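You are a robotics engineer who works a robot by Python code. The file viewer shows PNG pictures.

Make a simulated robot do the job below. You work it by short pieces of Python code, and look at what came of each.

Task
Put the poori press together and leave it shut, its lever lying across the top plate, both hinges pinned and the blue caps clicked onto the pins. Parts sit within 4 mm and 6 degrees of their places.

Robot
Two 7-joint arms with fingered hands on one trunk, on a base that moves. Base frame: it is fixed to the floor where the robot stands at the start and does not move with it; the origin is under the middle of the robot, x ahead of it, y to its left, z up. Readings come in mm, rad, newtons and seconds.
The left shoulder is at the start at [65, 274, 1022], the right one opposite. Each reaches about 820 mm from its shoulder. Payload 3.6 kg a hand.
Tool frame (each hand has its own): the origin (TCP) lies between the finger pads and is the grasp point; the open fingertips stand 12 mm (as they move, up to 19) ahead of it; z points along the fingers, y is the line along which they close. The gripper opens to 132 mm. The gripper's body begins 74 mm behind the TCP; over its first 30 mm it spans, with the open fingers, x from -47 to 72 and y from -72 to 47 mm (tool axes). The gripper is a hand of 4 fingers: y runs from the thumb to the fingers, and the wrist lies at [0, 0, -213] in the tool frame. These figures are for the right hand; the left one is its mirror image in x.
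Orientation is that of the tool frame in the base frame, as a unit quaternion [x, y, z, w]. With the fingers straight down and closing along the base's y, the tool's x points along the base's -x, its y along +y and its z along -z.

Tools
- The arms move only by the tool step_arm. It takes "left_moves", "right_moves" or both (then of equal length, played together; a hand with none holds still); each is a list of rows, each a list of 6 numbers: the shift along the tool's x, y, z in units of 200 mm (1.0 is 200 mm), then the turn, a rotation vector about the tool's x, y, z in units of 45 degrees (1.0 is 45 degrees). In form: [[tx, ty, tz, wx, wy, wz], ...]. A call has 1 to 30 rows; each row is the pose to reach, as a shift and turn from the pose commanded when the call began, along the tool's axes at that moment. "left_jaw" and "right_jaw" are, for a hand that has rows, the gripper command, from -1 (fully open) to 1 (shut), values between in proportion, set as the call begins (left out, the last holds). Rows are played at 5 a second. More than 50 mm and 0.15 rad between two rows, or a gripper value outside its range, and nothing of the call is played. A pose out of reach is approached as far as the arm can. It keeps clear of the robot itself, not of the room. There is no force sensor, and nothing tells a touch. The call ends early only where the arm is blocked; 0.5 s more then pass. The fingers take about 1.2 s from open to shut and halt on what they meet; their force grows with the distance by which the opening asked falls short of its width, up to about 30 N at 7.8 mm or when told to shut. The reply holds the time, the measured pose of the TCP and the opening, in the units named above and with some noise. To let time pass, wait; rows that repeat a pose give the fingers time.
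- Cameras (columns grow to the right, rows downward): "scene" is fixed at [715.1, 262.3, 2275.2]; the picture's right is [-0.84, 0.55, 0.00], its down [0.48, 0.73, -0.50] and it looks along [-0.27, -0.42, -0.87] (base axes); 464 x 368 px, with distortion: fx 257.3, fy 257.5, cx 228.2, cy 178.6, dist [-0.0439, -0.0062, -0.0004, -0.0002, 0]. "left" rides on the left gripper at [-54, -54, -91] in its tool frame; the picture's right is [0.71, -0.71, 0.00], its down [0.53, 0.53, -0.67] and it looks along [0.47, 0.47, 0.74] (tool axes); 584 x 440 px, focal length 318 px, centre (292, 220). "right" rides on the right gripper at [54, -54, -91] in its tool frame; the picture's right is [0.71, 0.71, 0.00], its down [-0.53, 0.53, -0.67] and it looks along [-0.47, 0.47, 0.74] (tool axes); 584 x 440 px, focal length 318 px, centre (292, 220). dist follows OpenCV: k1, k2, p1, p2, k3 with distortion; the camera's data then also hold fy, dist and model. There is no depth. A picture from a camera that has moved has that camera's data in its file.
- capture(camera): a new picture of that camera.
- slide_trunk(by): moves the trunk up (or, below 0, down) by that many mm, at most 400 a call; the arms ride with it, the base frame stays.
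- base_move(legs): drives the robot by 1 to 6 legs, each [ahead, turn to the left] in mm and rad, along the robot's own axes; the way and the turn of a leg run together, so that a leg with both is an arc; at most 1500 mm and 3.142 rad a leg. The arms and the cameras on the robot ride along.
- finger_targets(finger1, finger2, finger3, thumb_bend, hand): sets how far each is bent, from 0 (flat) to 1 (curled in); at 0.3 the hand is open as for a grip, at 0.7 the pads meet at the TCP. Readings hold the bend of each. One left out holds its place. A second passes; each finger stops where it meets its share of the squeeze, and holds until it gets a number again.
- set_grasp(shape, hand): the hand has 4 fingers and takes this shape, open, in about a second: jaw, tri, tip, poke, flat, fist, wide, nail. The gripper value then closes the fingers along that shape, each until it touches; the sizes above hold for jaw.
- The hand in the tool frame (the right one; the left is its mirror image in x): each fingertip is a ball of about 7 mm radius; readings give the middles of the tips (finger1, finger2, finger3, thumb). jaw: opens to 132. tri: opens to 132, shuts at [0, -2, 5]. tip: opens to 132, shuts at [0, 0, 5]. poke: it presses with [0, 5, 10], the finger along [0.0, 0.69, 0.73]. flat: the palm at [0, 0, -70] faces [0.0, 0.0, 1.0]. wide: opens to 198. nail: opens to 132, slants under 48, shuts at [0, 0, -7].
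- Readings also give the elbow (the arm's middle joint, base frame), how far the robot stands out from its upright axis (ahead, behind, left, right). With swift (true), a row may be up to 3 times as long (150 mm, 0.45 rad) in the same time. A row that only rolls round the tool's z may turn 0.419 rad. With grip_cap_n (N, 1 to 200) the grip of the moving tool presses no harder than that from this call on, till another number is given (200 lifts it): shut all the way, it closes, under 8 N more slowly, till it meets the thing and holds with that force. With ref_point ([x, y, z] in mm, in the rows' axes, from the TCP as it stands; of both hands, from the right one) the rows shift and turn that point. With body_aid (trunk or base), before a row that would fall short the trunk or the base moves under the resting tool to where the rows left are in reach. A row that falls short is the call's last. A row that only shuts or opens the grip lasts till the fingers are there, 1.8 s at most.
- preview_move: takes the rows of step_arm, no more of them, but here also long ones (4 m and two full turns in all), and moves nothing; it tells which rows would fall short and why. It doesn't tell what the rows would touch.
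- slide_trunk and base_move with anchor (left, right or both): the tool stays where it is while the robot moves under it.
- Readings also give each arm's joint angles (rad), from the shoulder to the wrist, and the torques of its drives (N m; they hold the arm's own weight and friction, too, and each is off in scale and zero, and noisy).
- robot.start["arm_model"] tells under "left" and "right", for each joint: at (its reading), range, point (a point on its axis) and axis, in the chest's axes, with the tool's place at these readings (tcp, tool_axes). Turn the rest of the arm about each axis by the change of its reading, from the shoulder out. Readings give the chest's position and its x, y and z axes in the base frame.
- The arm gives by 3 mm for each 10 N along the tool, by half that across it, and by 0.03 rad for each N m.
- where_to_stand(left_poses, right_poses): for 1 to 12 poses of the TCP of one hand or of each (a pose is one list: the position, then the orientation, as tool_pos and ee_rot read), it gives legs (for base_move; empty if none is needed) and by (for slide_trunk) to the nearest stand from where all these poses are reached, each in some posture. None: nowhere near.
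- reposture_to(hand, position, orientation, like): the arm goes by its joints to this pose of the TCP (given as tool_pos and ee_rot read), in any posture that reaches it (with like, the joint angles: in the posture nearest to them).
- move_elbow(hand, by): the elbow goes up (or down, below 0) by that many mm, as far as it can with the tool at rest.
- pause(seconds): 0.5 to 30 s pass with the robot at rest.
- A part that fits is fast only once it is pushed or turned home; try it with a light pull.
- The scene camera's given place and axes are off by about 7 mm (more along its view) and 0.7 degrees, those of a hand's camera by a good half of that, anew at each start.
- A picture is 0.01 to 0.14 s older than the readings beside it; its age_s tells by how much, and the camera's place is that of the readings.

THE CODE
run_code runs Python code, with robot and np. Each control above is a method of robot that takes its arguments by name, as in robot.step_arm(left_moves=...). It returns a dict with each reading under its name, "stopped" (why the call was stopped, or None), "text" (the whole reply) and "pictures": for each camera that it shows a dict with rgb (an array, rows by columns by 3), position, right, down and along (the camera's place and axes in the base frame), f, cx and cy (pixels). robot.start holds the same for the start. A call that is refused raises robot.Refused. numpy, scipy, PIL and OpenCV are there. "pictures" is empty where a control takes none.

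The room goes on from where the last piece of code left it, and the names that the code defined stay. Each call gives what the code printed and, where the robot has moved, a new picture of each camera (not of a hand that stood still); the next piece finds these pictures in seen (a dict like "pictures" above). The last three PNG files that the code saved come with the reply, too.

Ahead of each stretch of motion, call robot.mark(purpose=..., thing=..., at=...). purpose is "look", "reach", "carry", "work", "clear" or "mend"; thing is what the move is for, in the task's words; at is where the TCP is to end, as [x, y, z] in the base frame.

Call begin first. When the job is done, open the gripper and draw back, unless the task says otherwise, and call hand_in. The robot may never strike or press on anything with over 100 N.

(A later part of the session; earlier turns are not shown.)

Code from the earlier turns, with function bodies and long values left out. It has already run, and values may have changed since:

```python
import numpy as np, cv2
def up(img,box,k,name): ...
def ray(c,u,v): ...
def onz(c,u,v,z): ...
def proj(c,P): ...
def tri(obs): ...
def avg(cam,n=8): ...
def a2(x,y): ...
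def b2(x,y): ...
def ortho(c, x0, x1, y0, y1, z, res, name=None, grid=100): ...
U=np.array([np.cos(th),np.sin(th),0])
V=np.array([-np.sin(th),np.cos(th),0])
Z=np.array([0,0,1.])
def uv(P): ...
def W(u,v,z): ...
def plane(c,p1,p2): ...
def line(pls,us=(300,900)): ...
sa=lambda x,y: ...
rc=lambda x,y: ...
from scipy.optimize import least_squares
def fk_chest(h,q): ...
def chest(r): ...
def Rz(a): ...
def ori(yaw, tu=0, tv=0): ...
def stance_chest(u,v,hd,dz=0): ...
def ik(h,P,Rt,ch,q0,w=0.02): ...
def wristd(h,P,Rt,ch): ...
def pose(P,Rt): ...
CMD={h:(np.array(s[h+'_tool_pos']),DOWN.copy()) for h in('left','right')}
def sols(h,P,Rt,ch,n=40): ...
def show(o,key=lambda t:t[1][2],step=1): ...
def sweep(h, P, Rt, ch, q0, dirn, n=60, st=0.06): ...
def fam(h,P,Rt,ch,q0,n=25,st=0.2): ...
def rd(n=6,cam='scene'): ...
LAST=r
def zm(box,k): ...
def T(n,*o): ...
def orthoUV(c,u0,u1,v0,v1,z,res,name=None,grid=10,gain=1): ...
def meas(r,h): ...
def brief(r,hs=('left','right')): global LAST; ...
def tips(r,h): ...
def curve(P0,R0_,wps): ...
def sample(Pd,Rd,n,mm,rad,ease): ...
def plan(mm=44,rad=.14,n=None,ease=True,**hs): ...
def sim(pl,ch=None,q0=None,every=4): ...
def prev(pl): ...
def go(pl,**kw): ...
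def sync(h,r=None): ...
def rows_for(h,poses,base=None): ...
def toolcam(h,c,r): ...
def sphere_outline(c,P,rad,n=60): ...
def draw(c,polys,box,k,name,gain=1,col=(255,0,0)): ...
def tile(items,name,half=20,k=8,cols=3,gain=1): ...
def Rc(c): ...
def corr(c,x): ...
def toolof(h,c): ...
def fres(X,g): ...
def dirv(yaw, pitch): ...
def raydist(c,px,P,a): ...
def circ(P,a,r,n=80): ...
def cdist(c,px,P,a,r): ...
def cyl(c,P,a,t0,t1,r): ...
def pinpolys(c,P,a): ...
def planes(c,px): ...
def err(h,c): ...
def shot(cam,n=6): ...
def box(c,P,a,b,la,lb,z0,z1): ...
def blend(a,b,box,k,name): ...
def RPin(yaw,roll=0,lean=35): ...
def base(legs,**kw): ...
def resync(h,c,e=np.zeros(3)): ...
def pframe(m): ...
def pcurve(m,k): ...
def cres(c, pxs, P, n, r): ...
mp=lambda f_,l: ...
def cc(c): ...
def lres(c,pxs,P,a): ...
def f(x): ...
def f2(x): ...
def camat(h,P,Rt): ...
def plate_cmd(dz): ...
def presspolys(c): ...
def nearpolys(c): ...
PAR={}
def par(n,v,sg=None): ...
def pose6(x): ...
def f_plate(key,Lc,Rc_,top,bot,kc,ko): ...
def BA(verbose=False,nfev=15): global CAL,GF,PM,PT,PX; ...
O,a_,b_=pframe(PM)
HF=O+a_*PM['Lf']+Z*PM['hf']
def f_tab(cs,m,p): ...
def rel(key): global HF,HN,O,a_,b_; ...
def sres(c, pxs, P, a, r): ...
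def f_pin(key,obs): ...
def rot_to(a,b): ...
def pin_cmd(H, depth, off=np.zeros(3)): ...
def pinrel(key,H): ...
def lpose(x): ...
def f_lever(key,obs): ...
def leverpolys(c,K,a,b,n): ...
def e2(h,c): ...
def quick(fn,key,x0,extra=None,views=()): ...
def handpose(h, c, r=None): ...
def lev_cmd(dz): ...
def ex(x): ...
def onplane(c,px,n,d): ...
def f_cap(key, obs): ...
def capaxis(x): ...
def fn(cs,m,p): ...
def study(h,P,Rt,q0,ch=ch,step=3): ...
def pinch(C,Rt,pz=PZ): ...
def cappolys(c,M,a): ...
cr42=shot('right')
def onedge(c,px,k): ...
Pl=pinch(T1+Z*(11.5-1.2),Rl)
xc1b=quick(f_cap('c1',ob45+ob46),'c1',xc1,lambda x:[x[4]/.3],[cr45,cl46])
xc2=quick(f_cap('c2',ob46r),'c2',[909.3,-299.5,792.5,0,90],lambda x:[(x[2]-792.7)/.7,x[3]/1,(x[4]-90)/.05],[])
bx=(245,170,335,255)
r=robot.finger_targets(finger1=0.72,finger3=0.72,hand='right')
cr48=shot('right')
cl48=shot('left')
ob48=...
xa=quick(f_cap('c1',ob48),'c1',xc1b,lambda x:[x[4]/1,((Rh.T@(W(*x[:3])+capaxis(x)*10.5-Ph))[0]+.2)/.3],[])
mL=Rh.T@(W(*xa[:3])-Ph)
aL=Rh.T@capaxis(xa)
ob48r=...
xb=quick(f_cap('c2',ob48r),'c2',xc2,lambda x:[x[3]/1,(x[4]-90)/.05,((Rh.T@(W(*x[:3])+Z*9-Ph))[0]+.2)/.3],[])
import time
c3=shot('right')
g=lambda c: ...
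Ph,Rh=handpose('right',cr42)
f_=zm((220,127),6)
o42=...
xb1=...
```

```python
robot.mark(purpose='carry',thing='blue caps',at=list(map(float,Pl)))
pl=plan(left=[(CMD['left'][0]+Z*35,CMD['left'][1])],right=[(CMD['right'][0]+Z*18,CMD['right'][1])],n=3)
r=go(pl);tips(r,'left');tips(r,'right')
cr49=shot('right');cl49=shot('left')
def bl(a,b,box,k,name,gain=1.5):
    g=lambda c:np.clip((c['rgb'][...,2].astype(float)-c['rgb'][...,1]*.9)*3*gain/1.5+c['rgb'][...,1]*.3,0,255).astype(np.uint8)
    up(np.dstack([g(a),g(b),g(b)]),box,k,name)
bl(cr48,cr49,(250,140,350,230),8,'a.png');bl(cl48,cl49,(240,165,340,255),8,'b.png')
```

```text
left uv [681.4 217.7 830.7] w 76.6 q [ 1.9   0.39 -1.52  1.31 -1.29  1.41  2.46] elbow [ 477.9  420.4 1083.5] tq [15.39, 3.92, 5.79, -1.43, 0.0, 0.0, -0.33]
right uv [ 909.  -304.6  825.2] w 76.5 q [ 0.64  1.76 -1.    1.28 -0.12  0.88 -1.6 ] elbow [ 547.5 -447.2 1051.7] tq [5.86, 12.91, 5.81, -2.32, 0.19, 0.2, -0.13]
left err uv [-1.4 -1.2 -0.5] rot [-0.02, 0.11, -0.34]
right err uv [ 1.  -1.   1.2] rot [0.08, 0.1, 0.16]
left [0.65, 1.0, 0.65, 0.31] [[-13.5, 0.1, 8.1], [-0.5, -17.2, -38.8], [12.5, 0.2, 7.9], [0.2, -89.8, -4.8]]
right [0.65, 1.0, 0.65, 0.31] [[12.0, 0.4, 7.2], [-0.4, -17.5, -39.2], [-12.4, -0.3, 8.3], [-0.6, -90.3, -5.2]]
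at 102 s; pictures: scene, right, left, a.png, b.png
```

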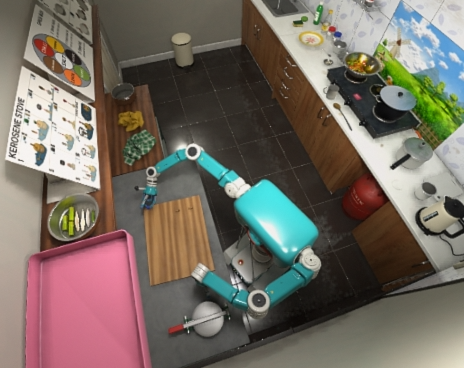

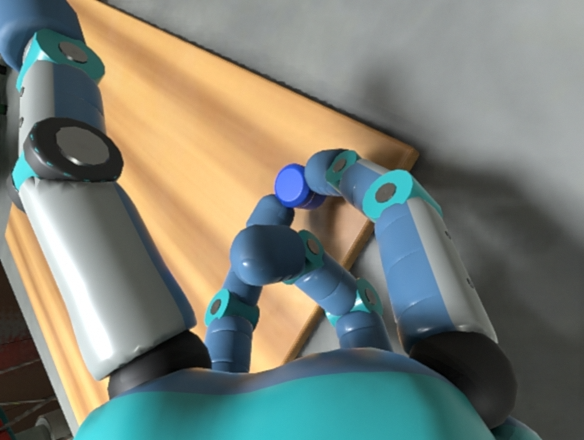

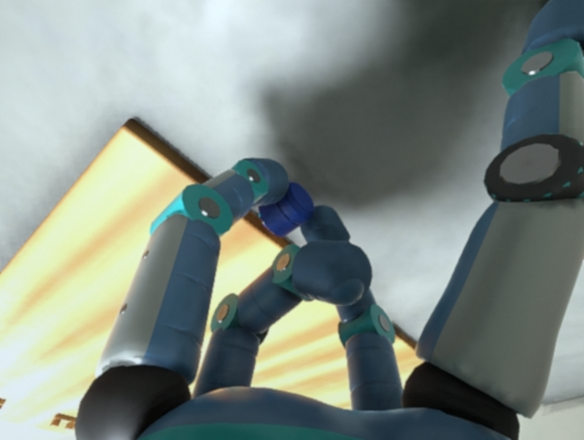

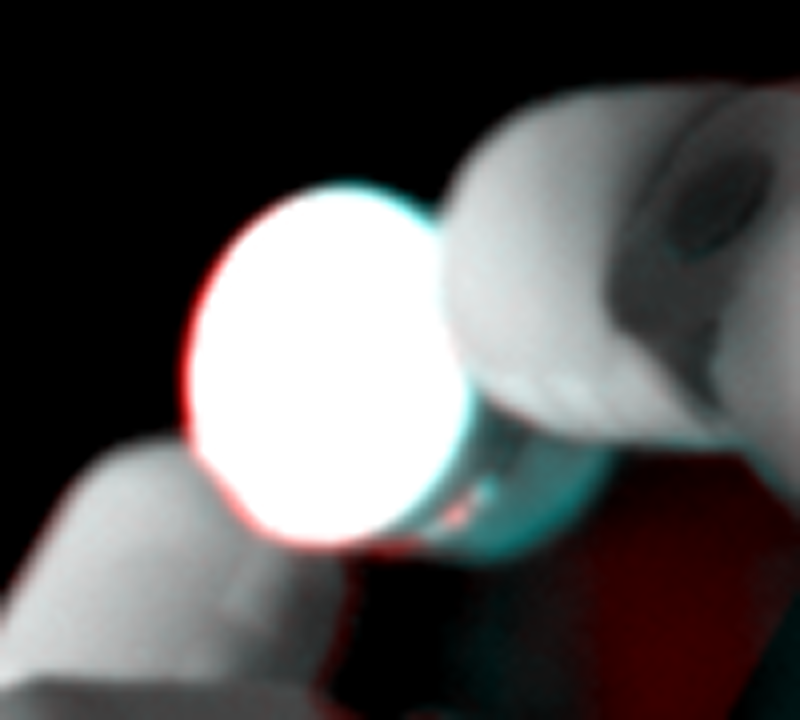

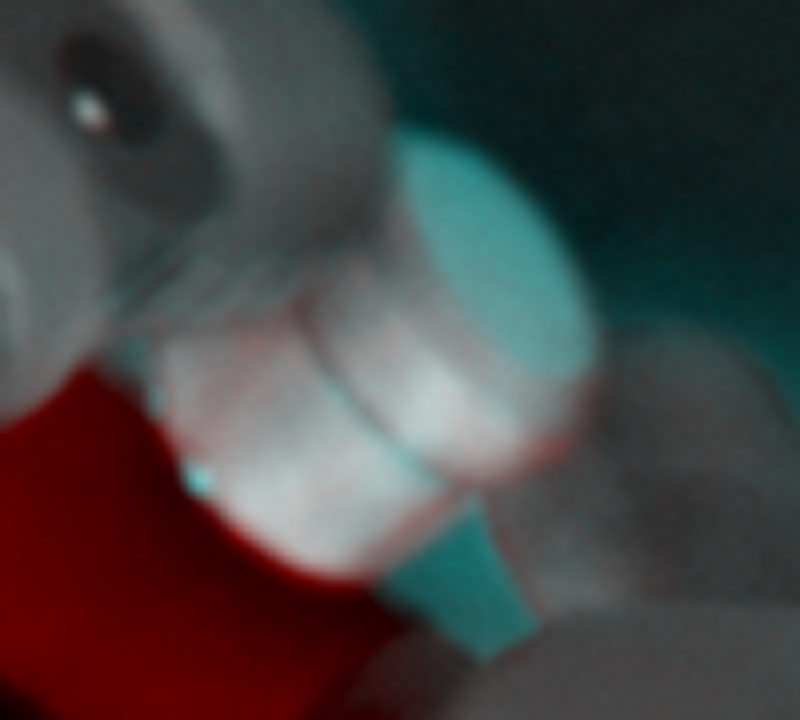

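```python
TIPF=HF+b_*37.5-Z*.4
def leftpose(M,axis,roll,mL,aL,lean=0):
    R0=RPin(180,roll,lean);R1=rot_to(R0@aL,axis)@R0
    return M-R1@mL,R1
aL0=np.array([.03,-1,.005]);aL0/=np.linalg.norm(aL0)
PF,RF=leftpose(TIPF+b_*8,b_,17,mL,aL0)
print(uv(PF),wristd('left',PF,RF,chest(LAST)))
Rl2=RPin(180,0,-10)
Pl2=W(680,208,802.6-1.5)
PL0,RL0=CMD['left']
wl=[(W(700,270,880),RPin(180,3,0)),(W(770,410,893),RPin(180,12,0)),(PF+Z*32+V*3-U*3,RF),(PF,RF)]
P0,R0=CMD['right']
wr=[(P0+Z*22+V*12-U*6,R0),(W(840,-170,875),RPin(158,0,42)),(W(715,110,860),RPin(177,0,0)),(Pl2+Z*18,Rl2)]
N=20
pl=plan(left=wl,right=wr,n=N)
sim(pl,every=3);prev(pl)
print([uv(a[0]).round().tolist() for a in pl['left']])
print([uv(a[0]).round().tolist() for a in pl['right']])
```

```text
[818.7 456.2 827.2] 585.9496561819248
left 2 [ 1.93  0.47 -1.5   1.31 -1.28  1.44  2.39] el [ 468.2  437.5 1101.3] e 0.0 m 0.57
left 5 [ 1.92  0.56 -1.49  1.29 -1.3   1.44  2.29] el [ 456.4  461.4 1107.3] e 0.0 m 0.57
left 8 [ 1.9   0.62 -1.5   1.22 -1.33  1.42  2.16] el [ 447.8  479.9 1104.2] e 0.0 m 0.59
left 11 [ 1.87  0.63 -1.49  1.08 -1.35  1.39  2.01] el [ 445.4  487.9 1096.9] e 0.0 m 0.62
left 14 [ 1.83  0.59 -1.49  0.86 -1.36  1.35  1.84] el [ 454.2  479.4 1081.3] e 0.0 m 0.66
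left 17 [ 1.76  0.51 -1.49  0.68 -1.38  1.25  1.73] el [ 465.4  466.6 1052.9] e 0.0 m 0.64
left 19 [ 1.73  0.49 -1.5   0.67 -1.39  1.22  1.74] el [ 467.4  464.8 1041.4] e 0.0 m 0.64
right 2 [ 0.73  1.88 -0.96  1.56 -0.35  0.78 -1.31] el [ 534.8 -448.5 1086.1] e 0.0 m 0.69
right 5 [ 0.87  1.85 -0.9   1.83 -0.83  0.79 -0.8 ] el [ 542.7 -443.8 1087.3] e 0.0 m 0.69
right 8 [ 1.13  1.63 -0.91  1.99 -1.3   1.07 -0.27] el [ 597.1 -411.9 1060.1] e 0.0 m 0.53
right 11 [ 1.4   1.29 -1.03  1.98 -1.46  1.38  0.01] el [ 666.6 -327.9 1046. ] e 0.0 m 0.53
right 14 [ 1.6   0.91 -1.18  1.79 -1.46  1.6   0.12] el [ 703.3 -205.8 1050.7] e 0.0 m 0.41
right 17 [ 1.74  0.55 -1.35  1.48 -1.43  1.65  0.12] el [ 691.1  -88.2 1055.6] e 0.0 m 0.36
right 19 [ 1.76  0.4  -1.38  1.32 -1.44  1.67  0.08] el [ 675.2  -43.9 1046.2] e 0.0 m 0.33
preview: every row is in reach
left fingertips at the last pose, as now bent (base frame): [[902.0, 214.0, 816.0], [905.0, 231.0, 865.0], [927.0, 208.0, 824.0], [934.0, 299.0, 831.0]]
right fingertips at the last pose, as now bent (base frame): [[723.0, 7.0, 813.0], [718.0, 34.0, 855.0], [699.0, 14.0, 812.0], [736.0, 98.0, 809.0]]
[[684.0, 224.0, 838.0], [688.0, 235.0, 853.0], [692.0, 247.0, 866.0], [697.0, 261.0, 877.0], [703.0, 278.0, 882.0], [710.0, 294.0, 884.0], [717.0, 311.0, 887.0], [724.0, 328.0, 888.0], [732.0, 344.0, 890.0], [740.0, 361.0, 891.0], [749.0, 377.0, 892.0], [758.0, 393.0, 893.0], [768.0, 408.0, 893.0], [780.0, 422.0, 891.0], [791.0, 435.0, 886.0], [803.0, 447.0, 878.0], [813.0, 457.0, 866.0], [817.0, 459.0, 849.0], [818.0, 458.0, 834.0], [819.0, 456.0, 827.0]]
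[[905.0, -297.0, 838.0], [893.0, -275.0, 855.0], [879.0, -248.0, 864.0], [865.0, -221.0, 870.0], [851.0, -193.0, 874.0], [838.0, -165.0, 875.0], [824.0, -137.0, 875.0], [811.0, -108.0, 874.0], [797.0, -80.0, 873.0], [784.0, -51.0, 872.0], [771.0, -23.0, 871.0], [758.0, 6.0, 869.0], [746.0, 34.0, 867.0], [734.0, 63.0, 865.0], [722.0, 92.0, 862.0], [711.0, 121.0, 858.0], [700.0, 149.0, 849.0], [691.0, 176.0, 836.0], [684.0, 197.0, 825.0], [680.0, 208.0, 819.0]]
at 102 s; pictures: scene
```

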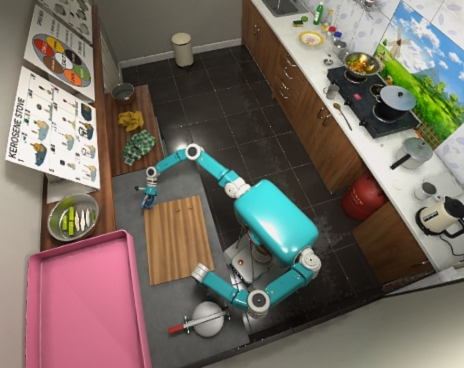

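```python
Pl2=W(680,208,800.8)
wr=[(P0+Z*22+V*12-U*6,R0),(W(840,-170,875),RPin(158,0,42)),(W(715,110,860),RPin(177,0,0)),(Pl2+Z*20-V*3,Rl2),(Pl2,Rl2)]
pl=plan(left=wl,right=wr,n=22)
robot.mark(purpose='carry',thing='blue caps',at=list(map(float,PF)))
r=go(pl);tips(r,'left');tips(r,'right')
cr50=shot('right');cl50=shot('left');err('right',cr50);err('left',cl50)
draw(cr50,[],(220,117,380,257),6,'a.png',gain=2);up(cl50['rgb'],(0,0,584,440),2,'l.png')
```

```text
left uv [818.1 455.4 827.8] w 76.8 q [ 1.73  0.51 -1.49  0.7  -1.41  1.22  1.76] elbow [ 465.7  468.9 1042.2] tq [17.41, 3.2, 4.1, -1.76, -0.13, -0.3, -0.4]
right uv [679.6 208.7 802.9] w 76.4 q [ 1.68  0.38 -1.3   1.33 -1.54  1.72  0.1 ] elbow [ 675.6  -44.8 1021.9] tq [11.8, 4.55, 4.26, -1.09, -0.31, 0.34, -0.12]
left err uv [-0.6 -0.8  0.6] rot [-0.04, -0.08, -0.01]
right err uv [-0.4  0.7  2.1] rot [0.19, -0.22, -0.01]
left [0.65, 1.0, 0.65, 0.31] [[-13.5, 0.1, 8.1], [-0.5, -17.2, -38.8], [12.5, 0.2, 7.9], [0.2, -89.8, -4.8]]
right [0.66, 1.0, 0.65, 0.31] [[12.0, 0.4, 7.2], [-0.4, -17.5, -39.2], [-11.5, 0.0, 7.5], [-0.6, -90.3, -5.2]]
right cam-derived [680.2 209.6 804.2] err [0.2 1.6 3.4] rot [0.2, -0.12, 0.04]
left cam-derived [817.9 455.3 828.1] err [-0.8 -1.   0.9] rot [-0.01, -0.2, -0.18]
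at 107 s; pictures: scene, right, left, a.png, l.png
```

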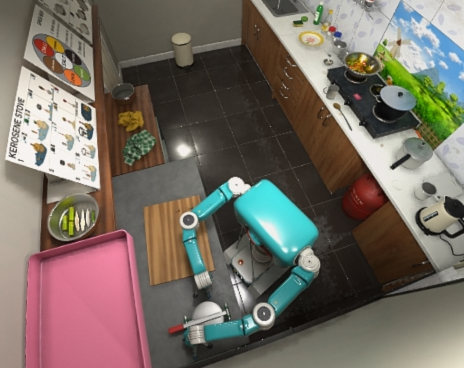

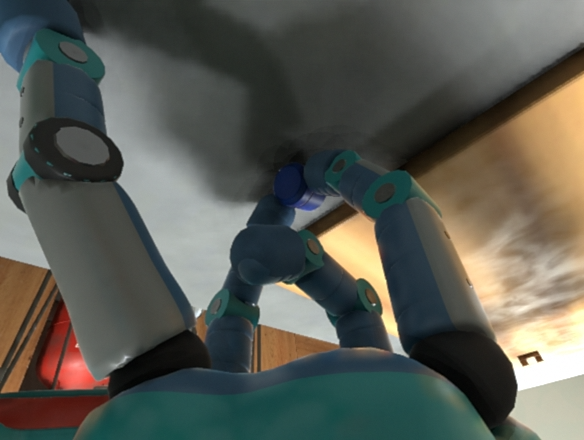

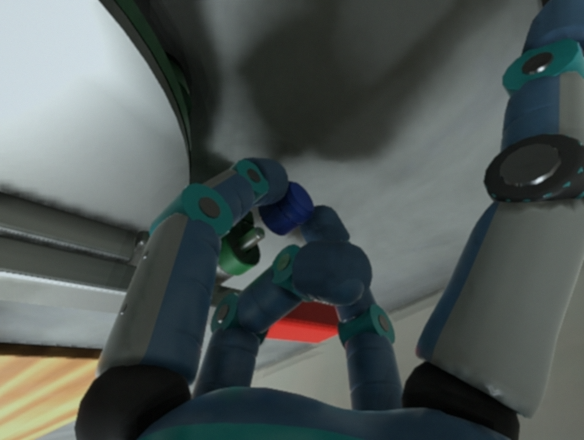

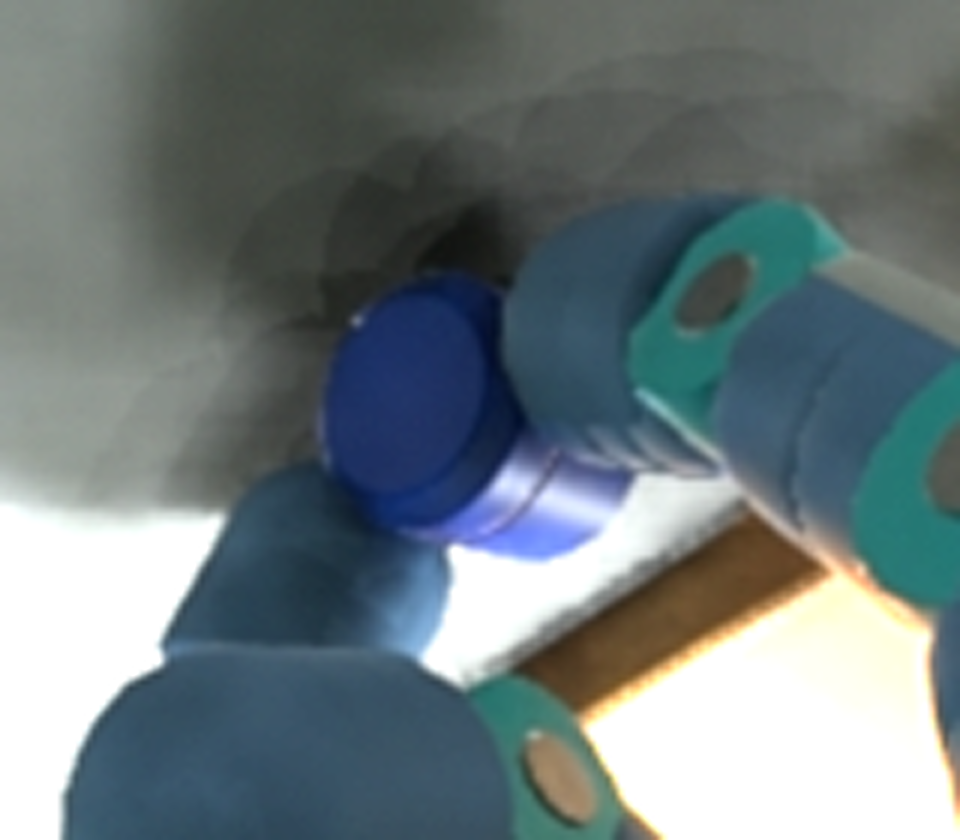

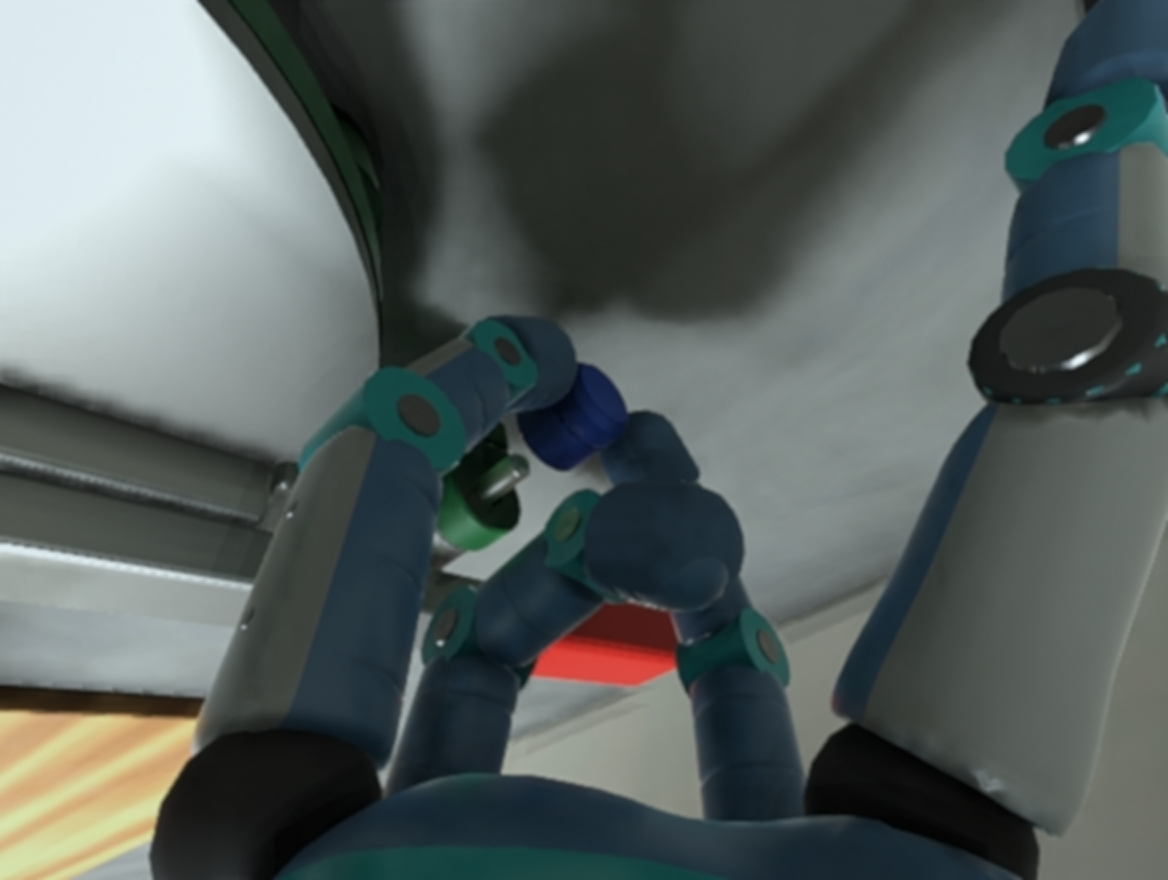

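```python
robot.mark(purpose='clear',thing='second blue cap',at=list(map(float,Pl2+Z*35)))
r=robot.finger_targets(finger1=0.625,finger3=0.625,hand='right');brief(r,['right']);tips(r,'right')
cr51=shot('right');err('right',cr51)
draw(cr51,[],(245,130,345,220),10,'a.png',gain=2);
c=cc(cl50);draw(c,[],(215,170,325,280),9,'b.png',gain=2.5);
```

```text
right uv [681.3 207.9 801.2] w 77.7 q [ 1.68  0.39 -1.3   1.33 -1.54  1.71  0.1 ] elbow [ 677.1  -44.7 1021.7] tq [13.85, 5.33, 6.05, -0.72, -0.22, 0.23, -0.13]
right [0.62, 1.0, 0.62, 0.31] [[19.9, -0.3, 6.0], [-0.4, -17.5, -39.2], [-20.5, -0.2, 5.6], [-0.6, -90.3, -5.2]]
right cam-derived [680.1 207.  801.4] err [ 0.1 -1.   0.6] rot [0.16, -0.06, 0.04]
at 108 s; pictures: scene, a.png, b.png
```

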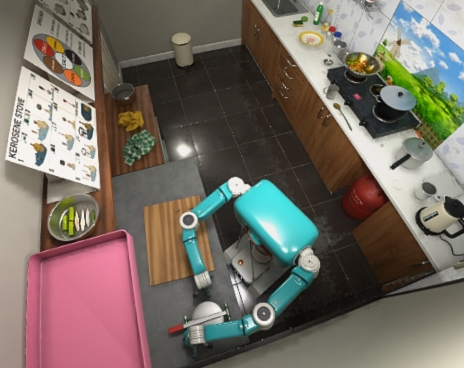

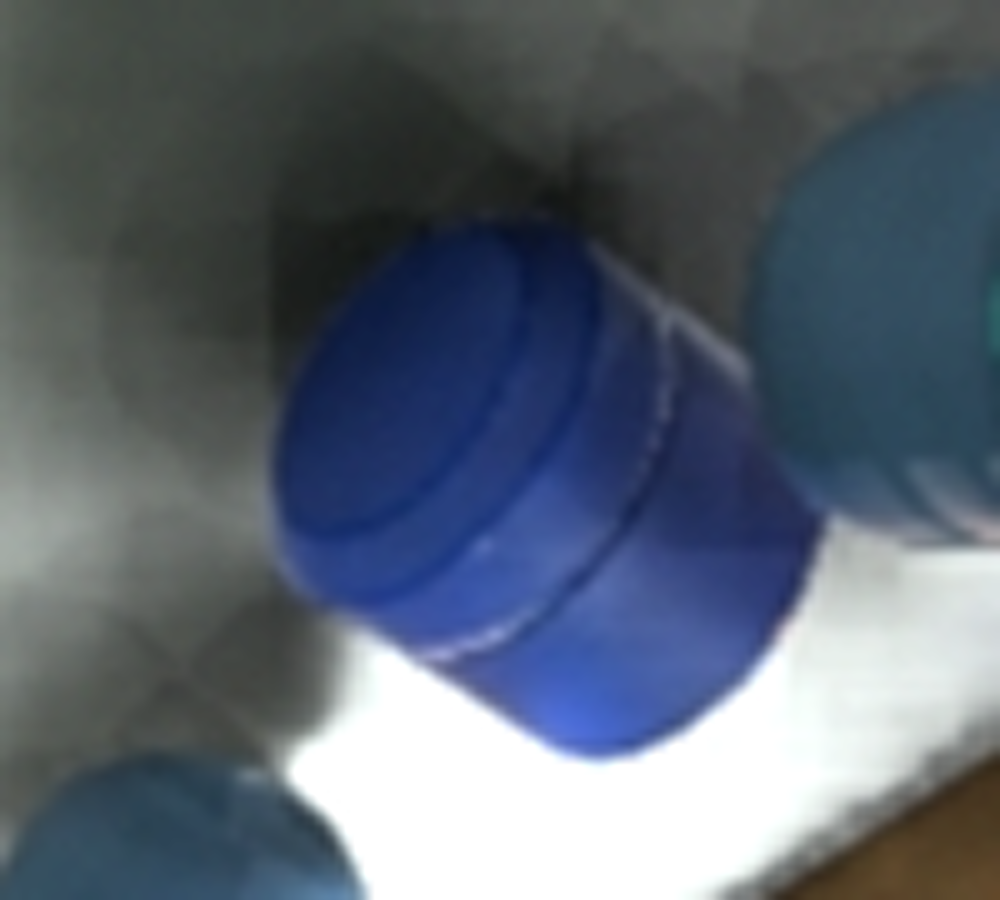

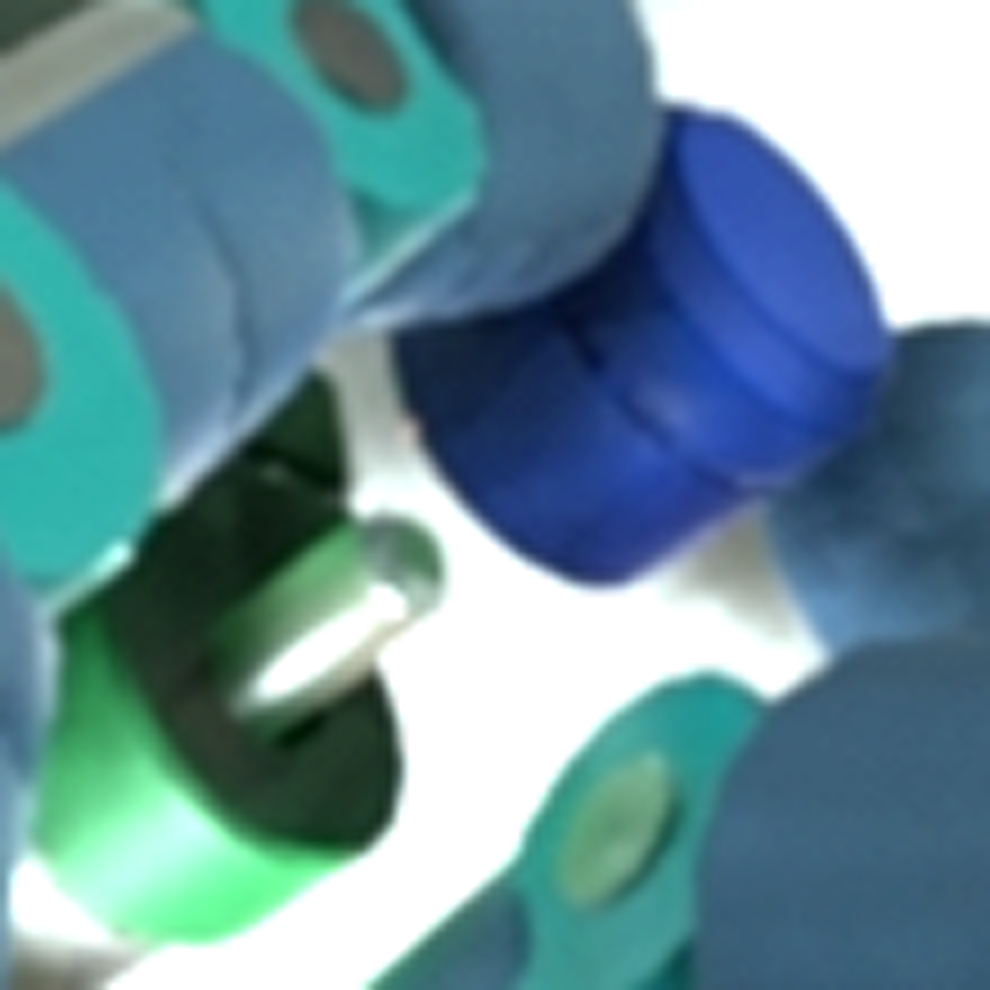

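```python
f_=zm((245,130),10)
ob51=[(cr51,'top',mp(f_,[(280,490),(320,535),(400,510),(480,420),(525,320),(520,245),(450,235),(330,355)])),
 (cr51,'cham',mp(f_,[(370,603),(450,560),(530,475),(585,370),(596,290)])),
 (cr51,'seam',mp(f_,[(450,657),(530,620),(610,540),(660,440),(672,340)])),
 (cr51,'mouth',mp(f_,[(610,758),(690,725),(770,650),(815,550)])),
 (cr51,'sil',mp(f_,[(400,648),(480,702),(550,745),(620,258),(690,315),(740,355)]))]
xc2=quick(f_cap('c2',ob51),'c2',[680,205,788.5,0,0],lambda x:[x[4]/.3,(x[2]-788.5)/1],[])
Rv=RPin(180,0,57);Pv=W(822,340,882)
Rb=RPin(180,0,80);Pb=pinch(HF-b_*(25.84+7.5),Rb);print(uv(Pb))
P0,R0=CMD['right']
wr=[(P0+Z*30,R0),(W(725,235,865),RPin(180,0,14)),(Pv,Rv)]
pl=plan(right=wr);print(len(pl['right']));q=sim(pl,every=3);prev(pl)
print([uv(a[0]).round().tolist() for a in pl['right']])
print('thumb',[uv(a[0]+a[1]@[0,-90,-5]).round().tolist() for a in pl['right']])
for ro in(0,8,15):
    Rb=RPin(180,ro,80);Pb=pinch(HF-b_*(25.84+7.5),Rb);print(ro);study('right',Pb,Rb,q['right'],step=4)
```

```text
c2 [683.36, 200.77, 789.05, -0.03, -0.16] [0.4 0.5 0.7 0.9 0.3] 
 res [ 0.4  0.6  0.5  0.3  1.2  2.  -0.3 -2.2 -0.9 -1.9 -1.8 -1.2 -1.   0.4  0.1  0.3 -0.  -0.1  0.4  0.1  0.5 -0.4  0.2  0.7  0.6  0.9  0.5  0.3 -0.5  0.5]
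[820.  359.5 822.5]
11
right 2 [ 1.68  0.51 -1.19  1.42 -1.53  1.61  0.07] el [ 690.9  -80.9 1038.1] e 0.0 m 0.39
right 5 [ 1.56  0.6  -1.06  1.41 -1.6   1.31 -0.07] el [ 701.  -117.5 1012.9] e 0.0 m 0.70
right 8 [ 1.44  0.53 -0.92  1.22 -1.59  0.98 -0.33] el [ 696.2 -111.2  970. ] e 0.0 m 0.93
right 10 [ 1.4   0.44 -0.85  1.06 -1.53  0.86 -0.52] el [687.5 -90.5 951.4] e 0.0 m 0.84
preview: every row is in reach
right fingertips at the last pose, as now bent (base frame): [[905.0, 99.0, 880.0], [878.0, 77.0, 918.0], [866.0, 110.0, 880.0], [896.0, 143.0, 961.0]]
[[680.0, 208.0, 821.0], [684.0, 210.0, 844.0], [699.0, 219.0, 855.0], [718.0, 230.0, 863.0], [734.0, 241.0, 868.0], [750.0, 255.0, 872.0], [766.0, 272.0, 876.0], [783.0, 291.0, 879.0], [800.0, 312.0, 881.0], [815.0, 330.0, 882.0], [822.0, 340.0, 882.0]]
thumb [[680.0, 298.0, 811.0], [684.0, 301.0, 842.0], [699.0, 308.0, 865.0], [718.0, 318.0, 884.0], [734.0, 325.0, 900.0], [750.0, 334.0, 916.0], [766.0, 344.0, 929.0], [783.0, 356.0, 941.0], [800.0, 368.0, 951.0], [815.0, 379.0, 958.0], [822.0, 385.0, 960.0]]
0
  wristd 561
    [ 1.69  0.42 -2.04  0.96  1.18  0.6  -2.39] [ 683.9  -59.6 1005.4] 0.52
    [ 1.52  0.47 -1.65  0.96  0.59  0.44 -2.13] [689.4 -85.5 965.4] 0.87
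    [ 1.38  0.46 -1.34  0.96 -0.03  0.4  -1.76] [685.  -96.  930.1] 0.86
    [ 1.25  0.4  -1.03  0.96 -0.65  0.45 -1.39] [673.3 -97.  894.5] 0.80
    [ 1.12  0.27 -0.63  0.95 -1.24  0.62 -1.15] [648.8 -83.3 853.9] 0.67
    [ 1.03  0.04 -0.14  0.95 -1.75  0.88 -1.12] [610.1 -46.1 824.3] 0.44
    [ 1.07 -0.21  0.4   0.95 -2.2   1.13 -1.25] [571.9   4.8 826.8] 0.19
    [ 1.24 -0.39  0.98  0.96 -2.6   1.31 -1.45] [548.6  49.6 859.5] 0.01
8
  wristd 557
    [ 1.66  0.44 -1.96  1.    1.15  0.53 -2.57] [ 686.9  -67.9 1000.3] 0.43
    [ 1.5   0.48 -1.59  1.    0.55  0.38 -2.28] [690.1 -91.  959.9] 0.72
    [ 1.37  0.46 -1.31  1.   -0.07  0.35 -1.88] [685.  -99.8 926.6] 0.87
    [ 1.24  0.41 -1.03  0.99 -0.69  0.41 -1.49] [ 673.3 -100.3  892.2] 0.81
    [ 1.11  0.27 -0.64  0.99 -1.28  0.58 -1.25] [648.1 -86.5 850.8] 0.68
    [ 1.02  0.04 -0.15  0.98 -1.78  0.86 -1.23] [607.3 -47.9 819.5] 0.44
    [ 1.05 -0.22  0.39  0.98 -2.22  1.12 -1.37] [566.9   5.1 822.3] 0.18
15
  wristd 554
    [ 1.62  0.47 -1.85  1.02  1.07  0.46 -2.71] [689.7 -77.9 989.9] 0.29
    [ 1.46  0.49 -1.52  1.03  0.46  0.33 -2.37] [690.  -96.4 951. ] 0.63
    [ 1.34  0.46 -1.27  1.02 -0.16  0.31 -1.95] [ 683.9 -103.   920. ] 0.87
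    [ 1.22  0.4  -0.99  1.02 -0.77  0.38 -1.56] [ 671.5 -102.5  886.4] 0.81
    [ 1.08  0.26 -0.6   1.01 -1.36  0.58 -1.32] [644.  -86.6 844.1] 0.66
    [ 1.    0.01 -0.11  1.01 -1.84  0.86 -1.34] [600.5 -44.6 814.2] 0.41
    [ 1.04 -0.25  0.43  1.01 -2.26  1.12 -1.5 ] [559.5  10.4 820.7] 0.15
at 108 s; pictures: scene
```

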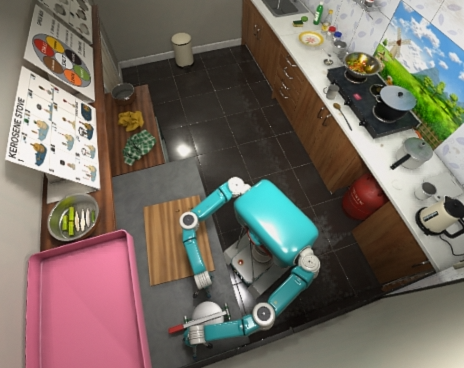

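```python
Rb=RPin(180,0,80);Pb=pinch(HF-b_*(25.84+7.5),Rb)
robot.mark(purpose='reach',thing='far hinge pin (to back it)',at=list(map(float,Pb)))
pl=plan(right=wr,n=13)
r=go(pl)
cr52=shot('right',10);cl52=shot('left',10);err('right',cr52);err('left',cl52)
c=cc(cr52);q=proj(c,TIPF)[0];print(q)
bxr=(int(q[0])-40,int(q[1])-35,int(q[0])+40,int(q[1])+40)
draw(c,[],bxr,12,'a.png',gain=1.5);up(cr52['rgb'],(0,0,584,440),2,'r.png')
```

```text
right uv [821.5 341.9 884.6] w 77.6 q [ 1.41  0.44 -0.85  1.06 -1.52  0.87 -0.51] elbow [685.8 -89.  955.6] tq [15.35, 5.04, 5.37, 2.05, -0.13, -0.42, -0.08]
right err uv [-0.5  1.9  2.6] rot [-0.2, 0.05, -0.05]
right cam-derived [822.7 342.2 885.3] err [0.7 2.2 3.3] rot [-0.14, -0.03, -0.2]
left cam-derived [818.2 454.9 828.2] err [-0.5 -1.3  0.9] rot [-0.04, -0.17, -0.19]
[295.   98.8]
at 111 s; pictures: scene, right, a.png, r.png
```

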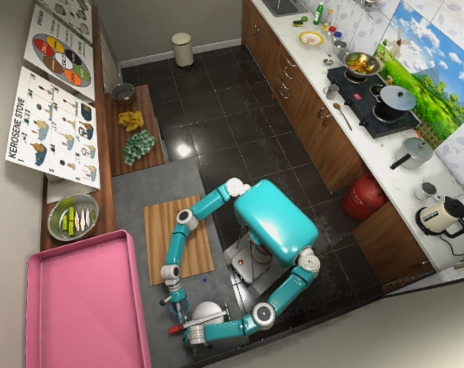

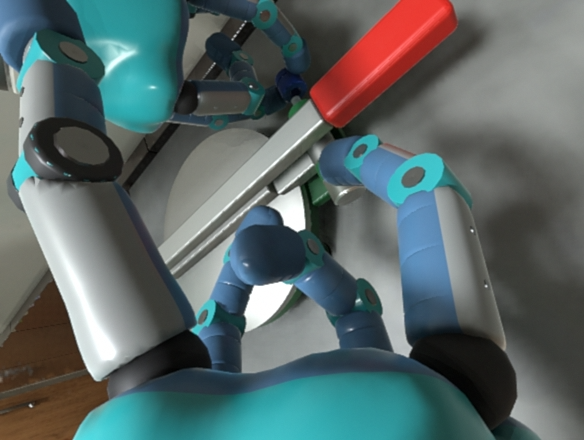

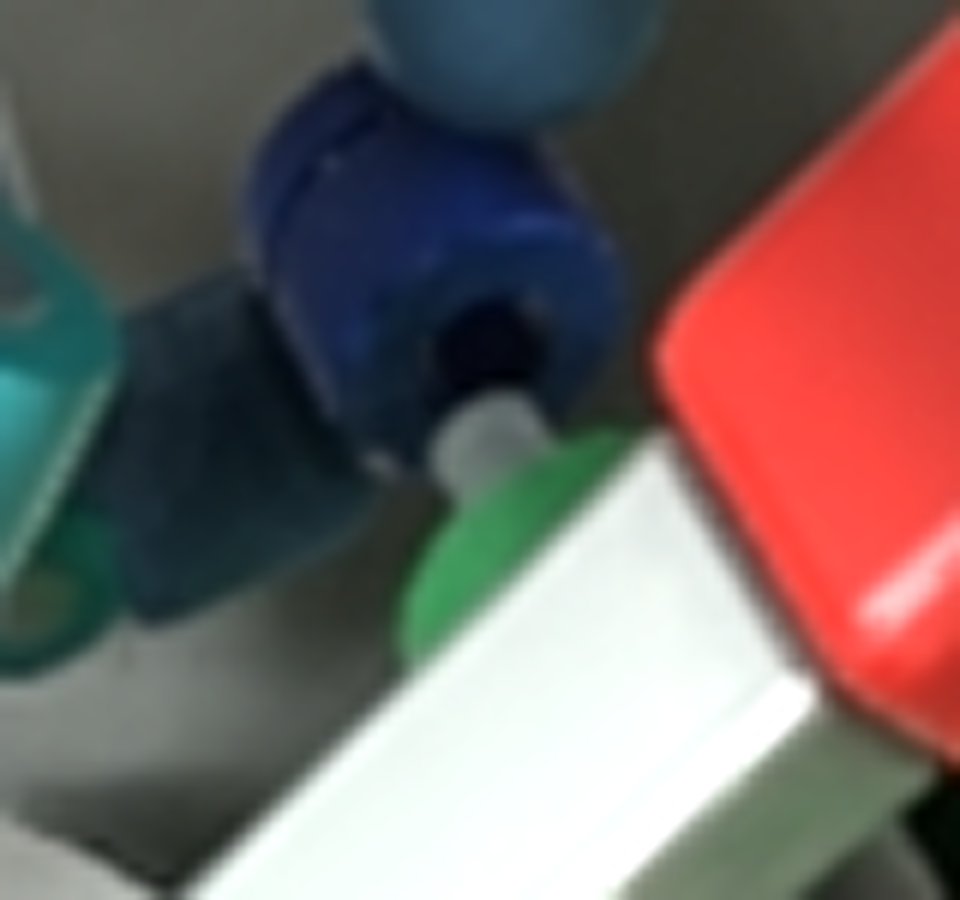

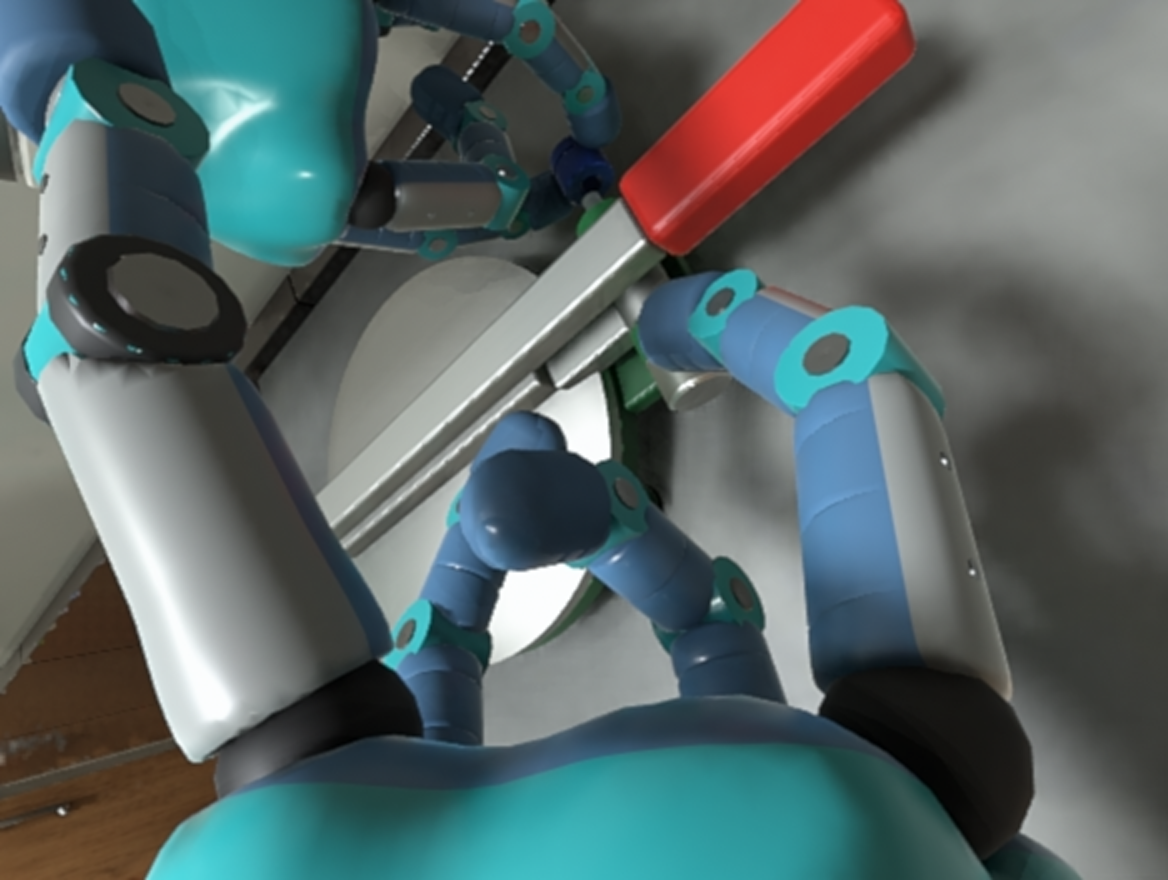

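```python
cr52=shot('right',24);cl52=shot('left',24)
def gam(c,box,k,name,g=.55,gain=1,polys=[]):
    o=dict(c);o['rgb']=(np.clip(c['rgb']/255.*gain,0,1)**g*255).astype(np.uint8);return draw(o,polys,box,k,name)
bxr=(270,62,320,112);gam(cr52,bxr,20,'a.png',gain=2)
bxl=(215,175,320,278);gam(cl52,bxl,10,'b.png',g=.7,gain=1.5);
```

```text
at 111 s; pictures: a.png, b.png
```

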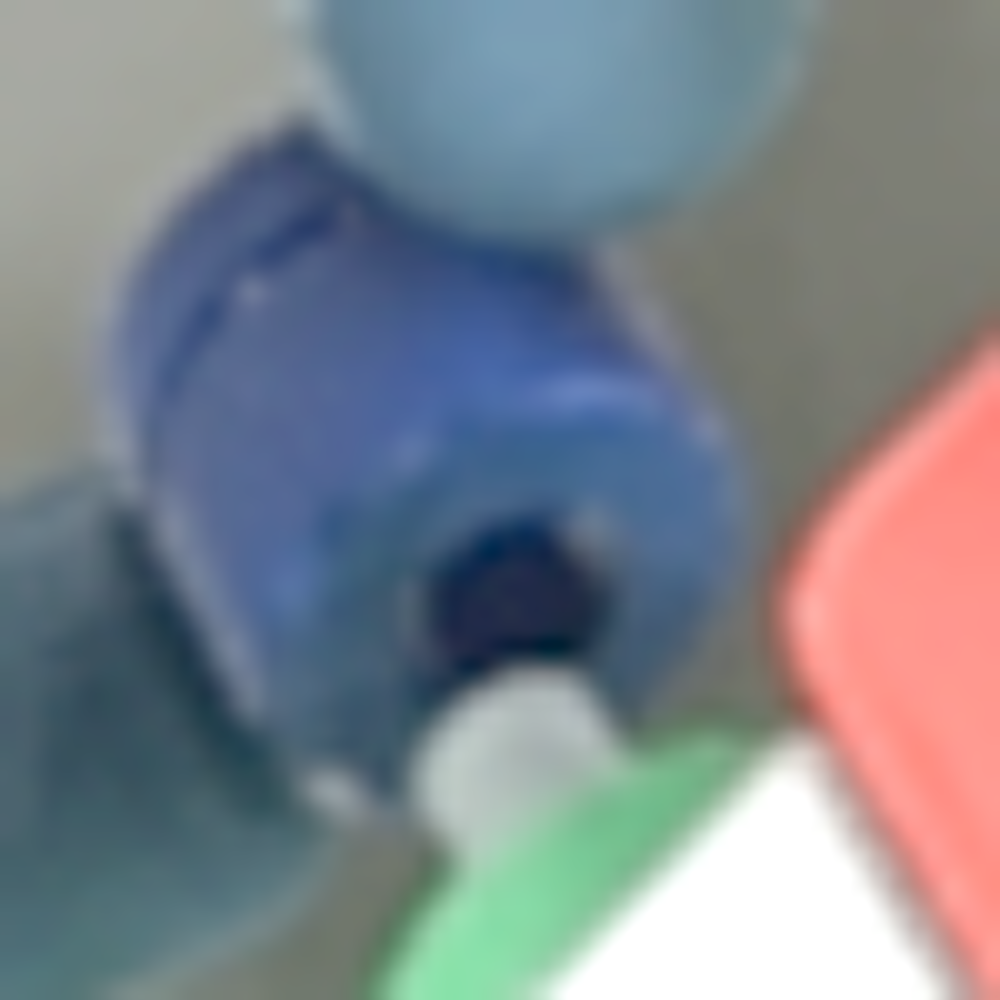

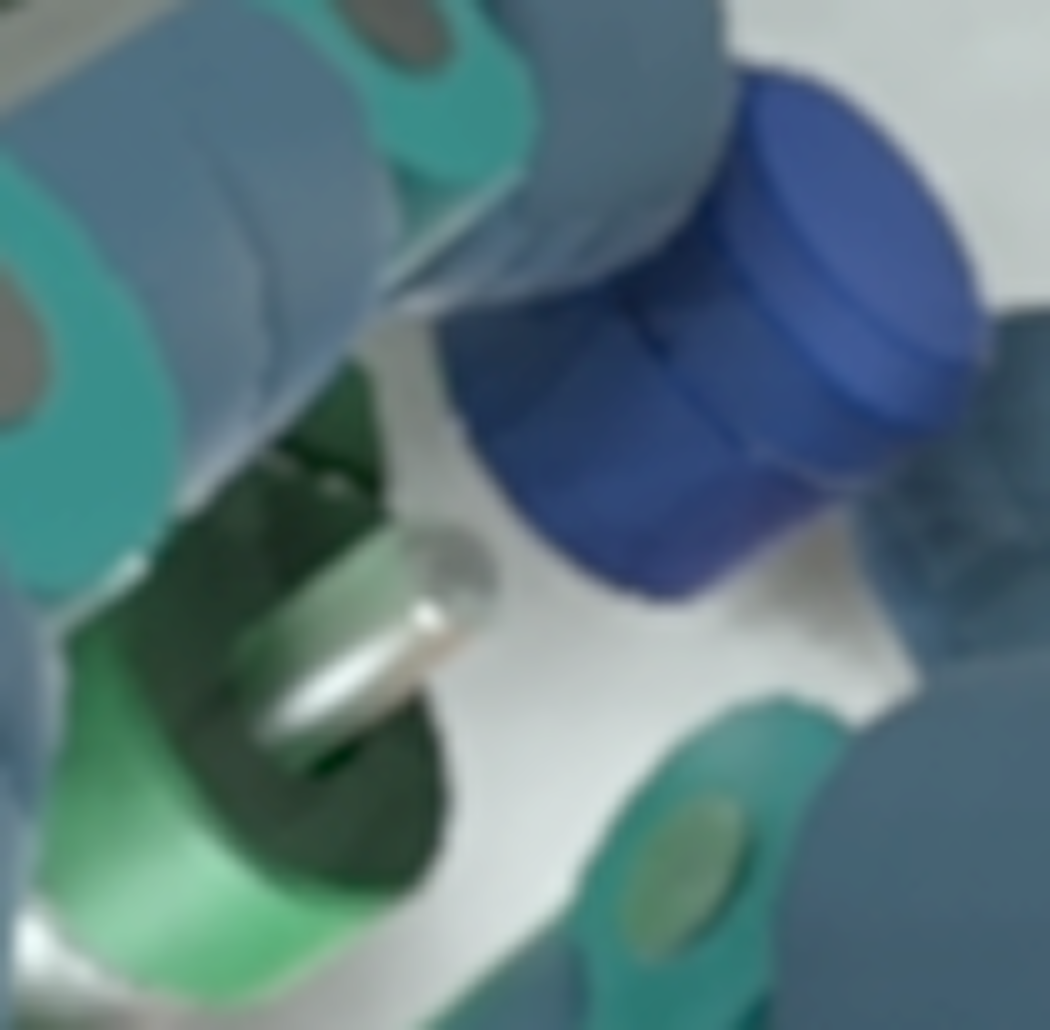

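```python
def sph(c,pxs,P,r):
    out=[]
    for px in pxs:
        o,d=ray(c,*px);w=P-o;t=w@d;out.append((np.linalg.norm(w-t*d)-r)*c['f']/(t*(d@c['along'])))
    return np.array(out)
def fitpair(capobs,pinobs,H,views,x0c,pri_axis=None,t0=34.9):
    # unknown: cap mouth uvz, yaw, pitch; tip ball centre uvz; pin radius; view corrections
    def f(x,full=False):
        y=x[9:].reshape(-1,6)
        cs=lambda c:next((corr(cc(c),y[i]) for i,v in enumerate(views) if v is c),cc(c))
        p={k:v[0] for k,v in PAR.items()};p['c']=x[:5]
        r1=f_cap('c',capobs)(cs,PM,p) if capobs else np.zeros(0)
        T=W(*x[5:8]);r2=[]
        for c,k,px in pinobs:
            if k=='ball':r2.append(sph(cs(c),px,T,x[8]))
            elif k=='sil':r2.append(sres(cs(c),px,T,b_,x[8]))
            elif k=='lugo':r2.append(cres(cs(c),px,H+b_*PM['wo'],b_,PM['rl']))
            elif k=='lugi':r2.append(cres(cs(c),px,H+b_*PM['wi'],b_,PM['rl']))
        r2=np.concatenate(r2)/.6
        d=T-H
        if full:return r1,r2
        return np.r_[r1,r2,(x[8]-2.8)/.2,d@a_/.6,(d@Z+.3)/.6,(d@b_-t0)/2,x[3]/5,x[4]/5,(y/[.8,.8,.8,.12,.12,.12]).ravel()]
    so=least_squares(f,np.r_[x0c,uv(H+b_*t0),2.8,np.zeros(6*len(views))],loss='soft_l1',f_scale=1.5)
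    x=so.x;Cv=np.linalg.pinv(so.jac.T@so.jac);r1,r2=f(x,True)
    print('cap res',r1,'\npin res',r2)
    M=W(*x[:3]);T=W(*x[5:8]);d=M-T
    J=np.zeros((3,len(x)));J[:,:3]=np.eye(3);J[:,5:8]=-np.eye(3)
    print('cap',np.round(x[:5],2).tolist(),'sd ang',np.sqrt(np.diag(Cv))[3:5],'ball rel hinge',np.round([(T-H)@a_,(T-H)@b_,(T-H)@Z],2).tolist(),'r %.2f'%x[8])
    print('mouth - ball centre (a,b,z)',np.round([d@a_,d@b_,d@Z],2).tolist(),'sd',np.round(np.sqrt(np.diag(J@Cv@J.T)),2).tolist())
    cams=[corr(cc(v),x[9+6*i:15+6*i]) for i,v in enumerate(views)];print('view corr',np.round(x[9:].reshape(-1,6),2).tolist())
    return x,cams
fr=zm(bxr,20);fl=zm(bxl,10)
co52=[(cl52,'mouth',mp(fl,[(437,340),(470,440),(530,525),(590,578),(660,603)])),(cl52,'seam',mp(fl,[(640,325),(700,400),(760,452),(830,484)])),
 (cl52,'cham',mp(fl,[(745,250),(800,330),(870,400),(930,430)])),(cl52,'top',mp(fl,[(752,110),(785,205),(850,290),(915,347),(965,365),(982,300),(900,155),(820,80)])),
 (cl52,'sil',mp(fl,[(725,580),(790,532),(850,490)])),
 (cr52,'sil',mp(fr,[(135,490),(185,595),(240,700),(635,295),(690,380)])),(cr52,'mouth',mp(fr,[(740,490),(715,630),(650,715),(370,812),(300,775),(290,600),(410,445),(590,385)])),
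 (cr52,'seam',mp(fr,[(165,400),(205,325),(262,262),(330,215)])),(cr52,'hole0',mp(fr,[(510,605)]))]
po52=[(cl52,'ball',mp(fl,[(415,523),(460,526),(490,555),(498,590),(480,625)])),(cl52,'sil',mp(fl,[(370,540),(310,582),(260,620),(440,668),(380,715),(330,752)])),
 (cl52,'lugo',mp(fl,[(448,790),(435,860),(385,900),(300,885),(220,820),(160,720),(435,705)])),
 (cr52,'ball',mp(fr,[(412,775),(440,710),(490,675),(550,668),(595,700)])),(cr52,'sil',mp(fr,[(440,845),(618,745)])),
 (cr52,'lugo',mp(fr,[(378,985),(425,895),(500,825),(610,760),(720,733)]))]
x52,cams=fitpair(co52,po52,HF,[cl52,cr52],[819,445,821.5,0,0])
def pairpolys(c,x):
    M=W(*x[:3]);a=capaxis(x);T=W(*x[5:8])
    n=(T-c['position']);n/=np.linalg.norm(n)
    return cappolys(c,M,a)+[proj(c,circ(M,a,3.3)),proj(c,circ(M,a,4.4))]+[(p,(255,255,0)) for p in cyl(c,T,b_,-9,0,x[8])[2:]+[proj(c,circ(T,n,x[8]))]]
for c,bx,k,nm in((cams[0],bxl,10,'b.png'),(cams[1],bxr,20,'a.png')):gam(c,bx,k,nm,gain=1.7,polys=pairpolys(c,x52))
```

```text
cap res [-0.8 -0.   0.3  0.5 -0.   1.4  1.   0.5  0.  -3.4 -2.7 -1.7 -0.3  0.7  0.7  0.3  0.7  1.9  0.7 -0.2  0.2  0.3 -0.1 -0.3  1.1  1.1  0.9 -0.1  0.5  0.3  0.5  0.7  0.7  0.3 -1.5 -0.4  0.1  0.3  0.3
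  0.4  0.5 -0.9 -0.2] 
pin res [-0.8 -0.1 -0.1 -0.3 -1.7  0.1  0.5  0.4 -0.4  0.2  0.4 -1.   0.   1.1  0.7 -0.4 -1.8 -0.2  0.9  0.4  0.5  1.1  1.   0.3  0.7 -0.   0.3 -0.  -0.  -0.1]
cap [820.92, 444.05, 817.24, 1.71, -1.12] sd ang [1.  0.9] ball rel hinge [-0.52, 34.87, -0.3] r 3.13
mouth - ball centre (a,b,z) [1.18, 9.12, -3.66] sd [0.25, 0.28, 0.23]
view corr [[0.38, -1.93, 0.44, 0.07, 0.05, -0.01], [0.28, 0.64, 0.62, -0.05, 0.02, 0.02]]
at 111 s; pictures: b.png, a.png
```

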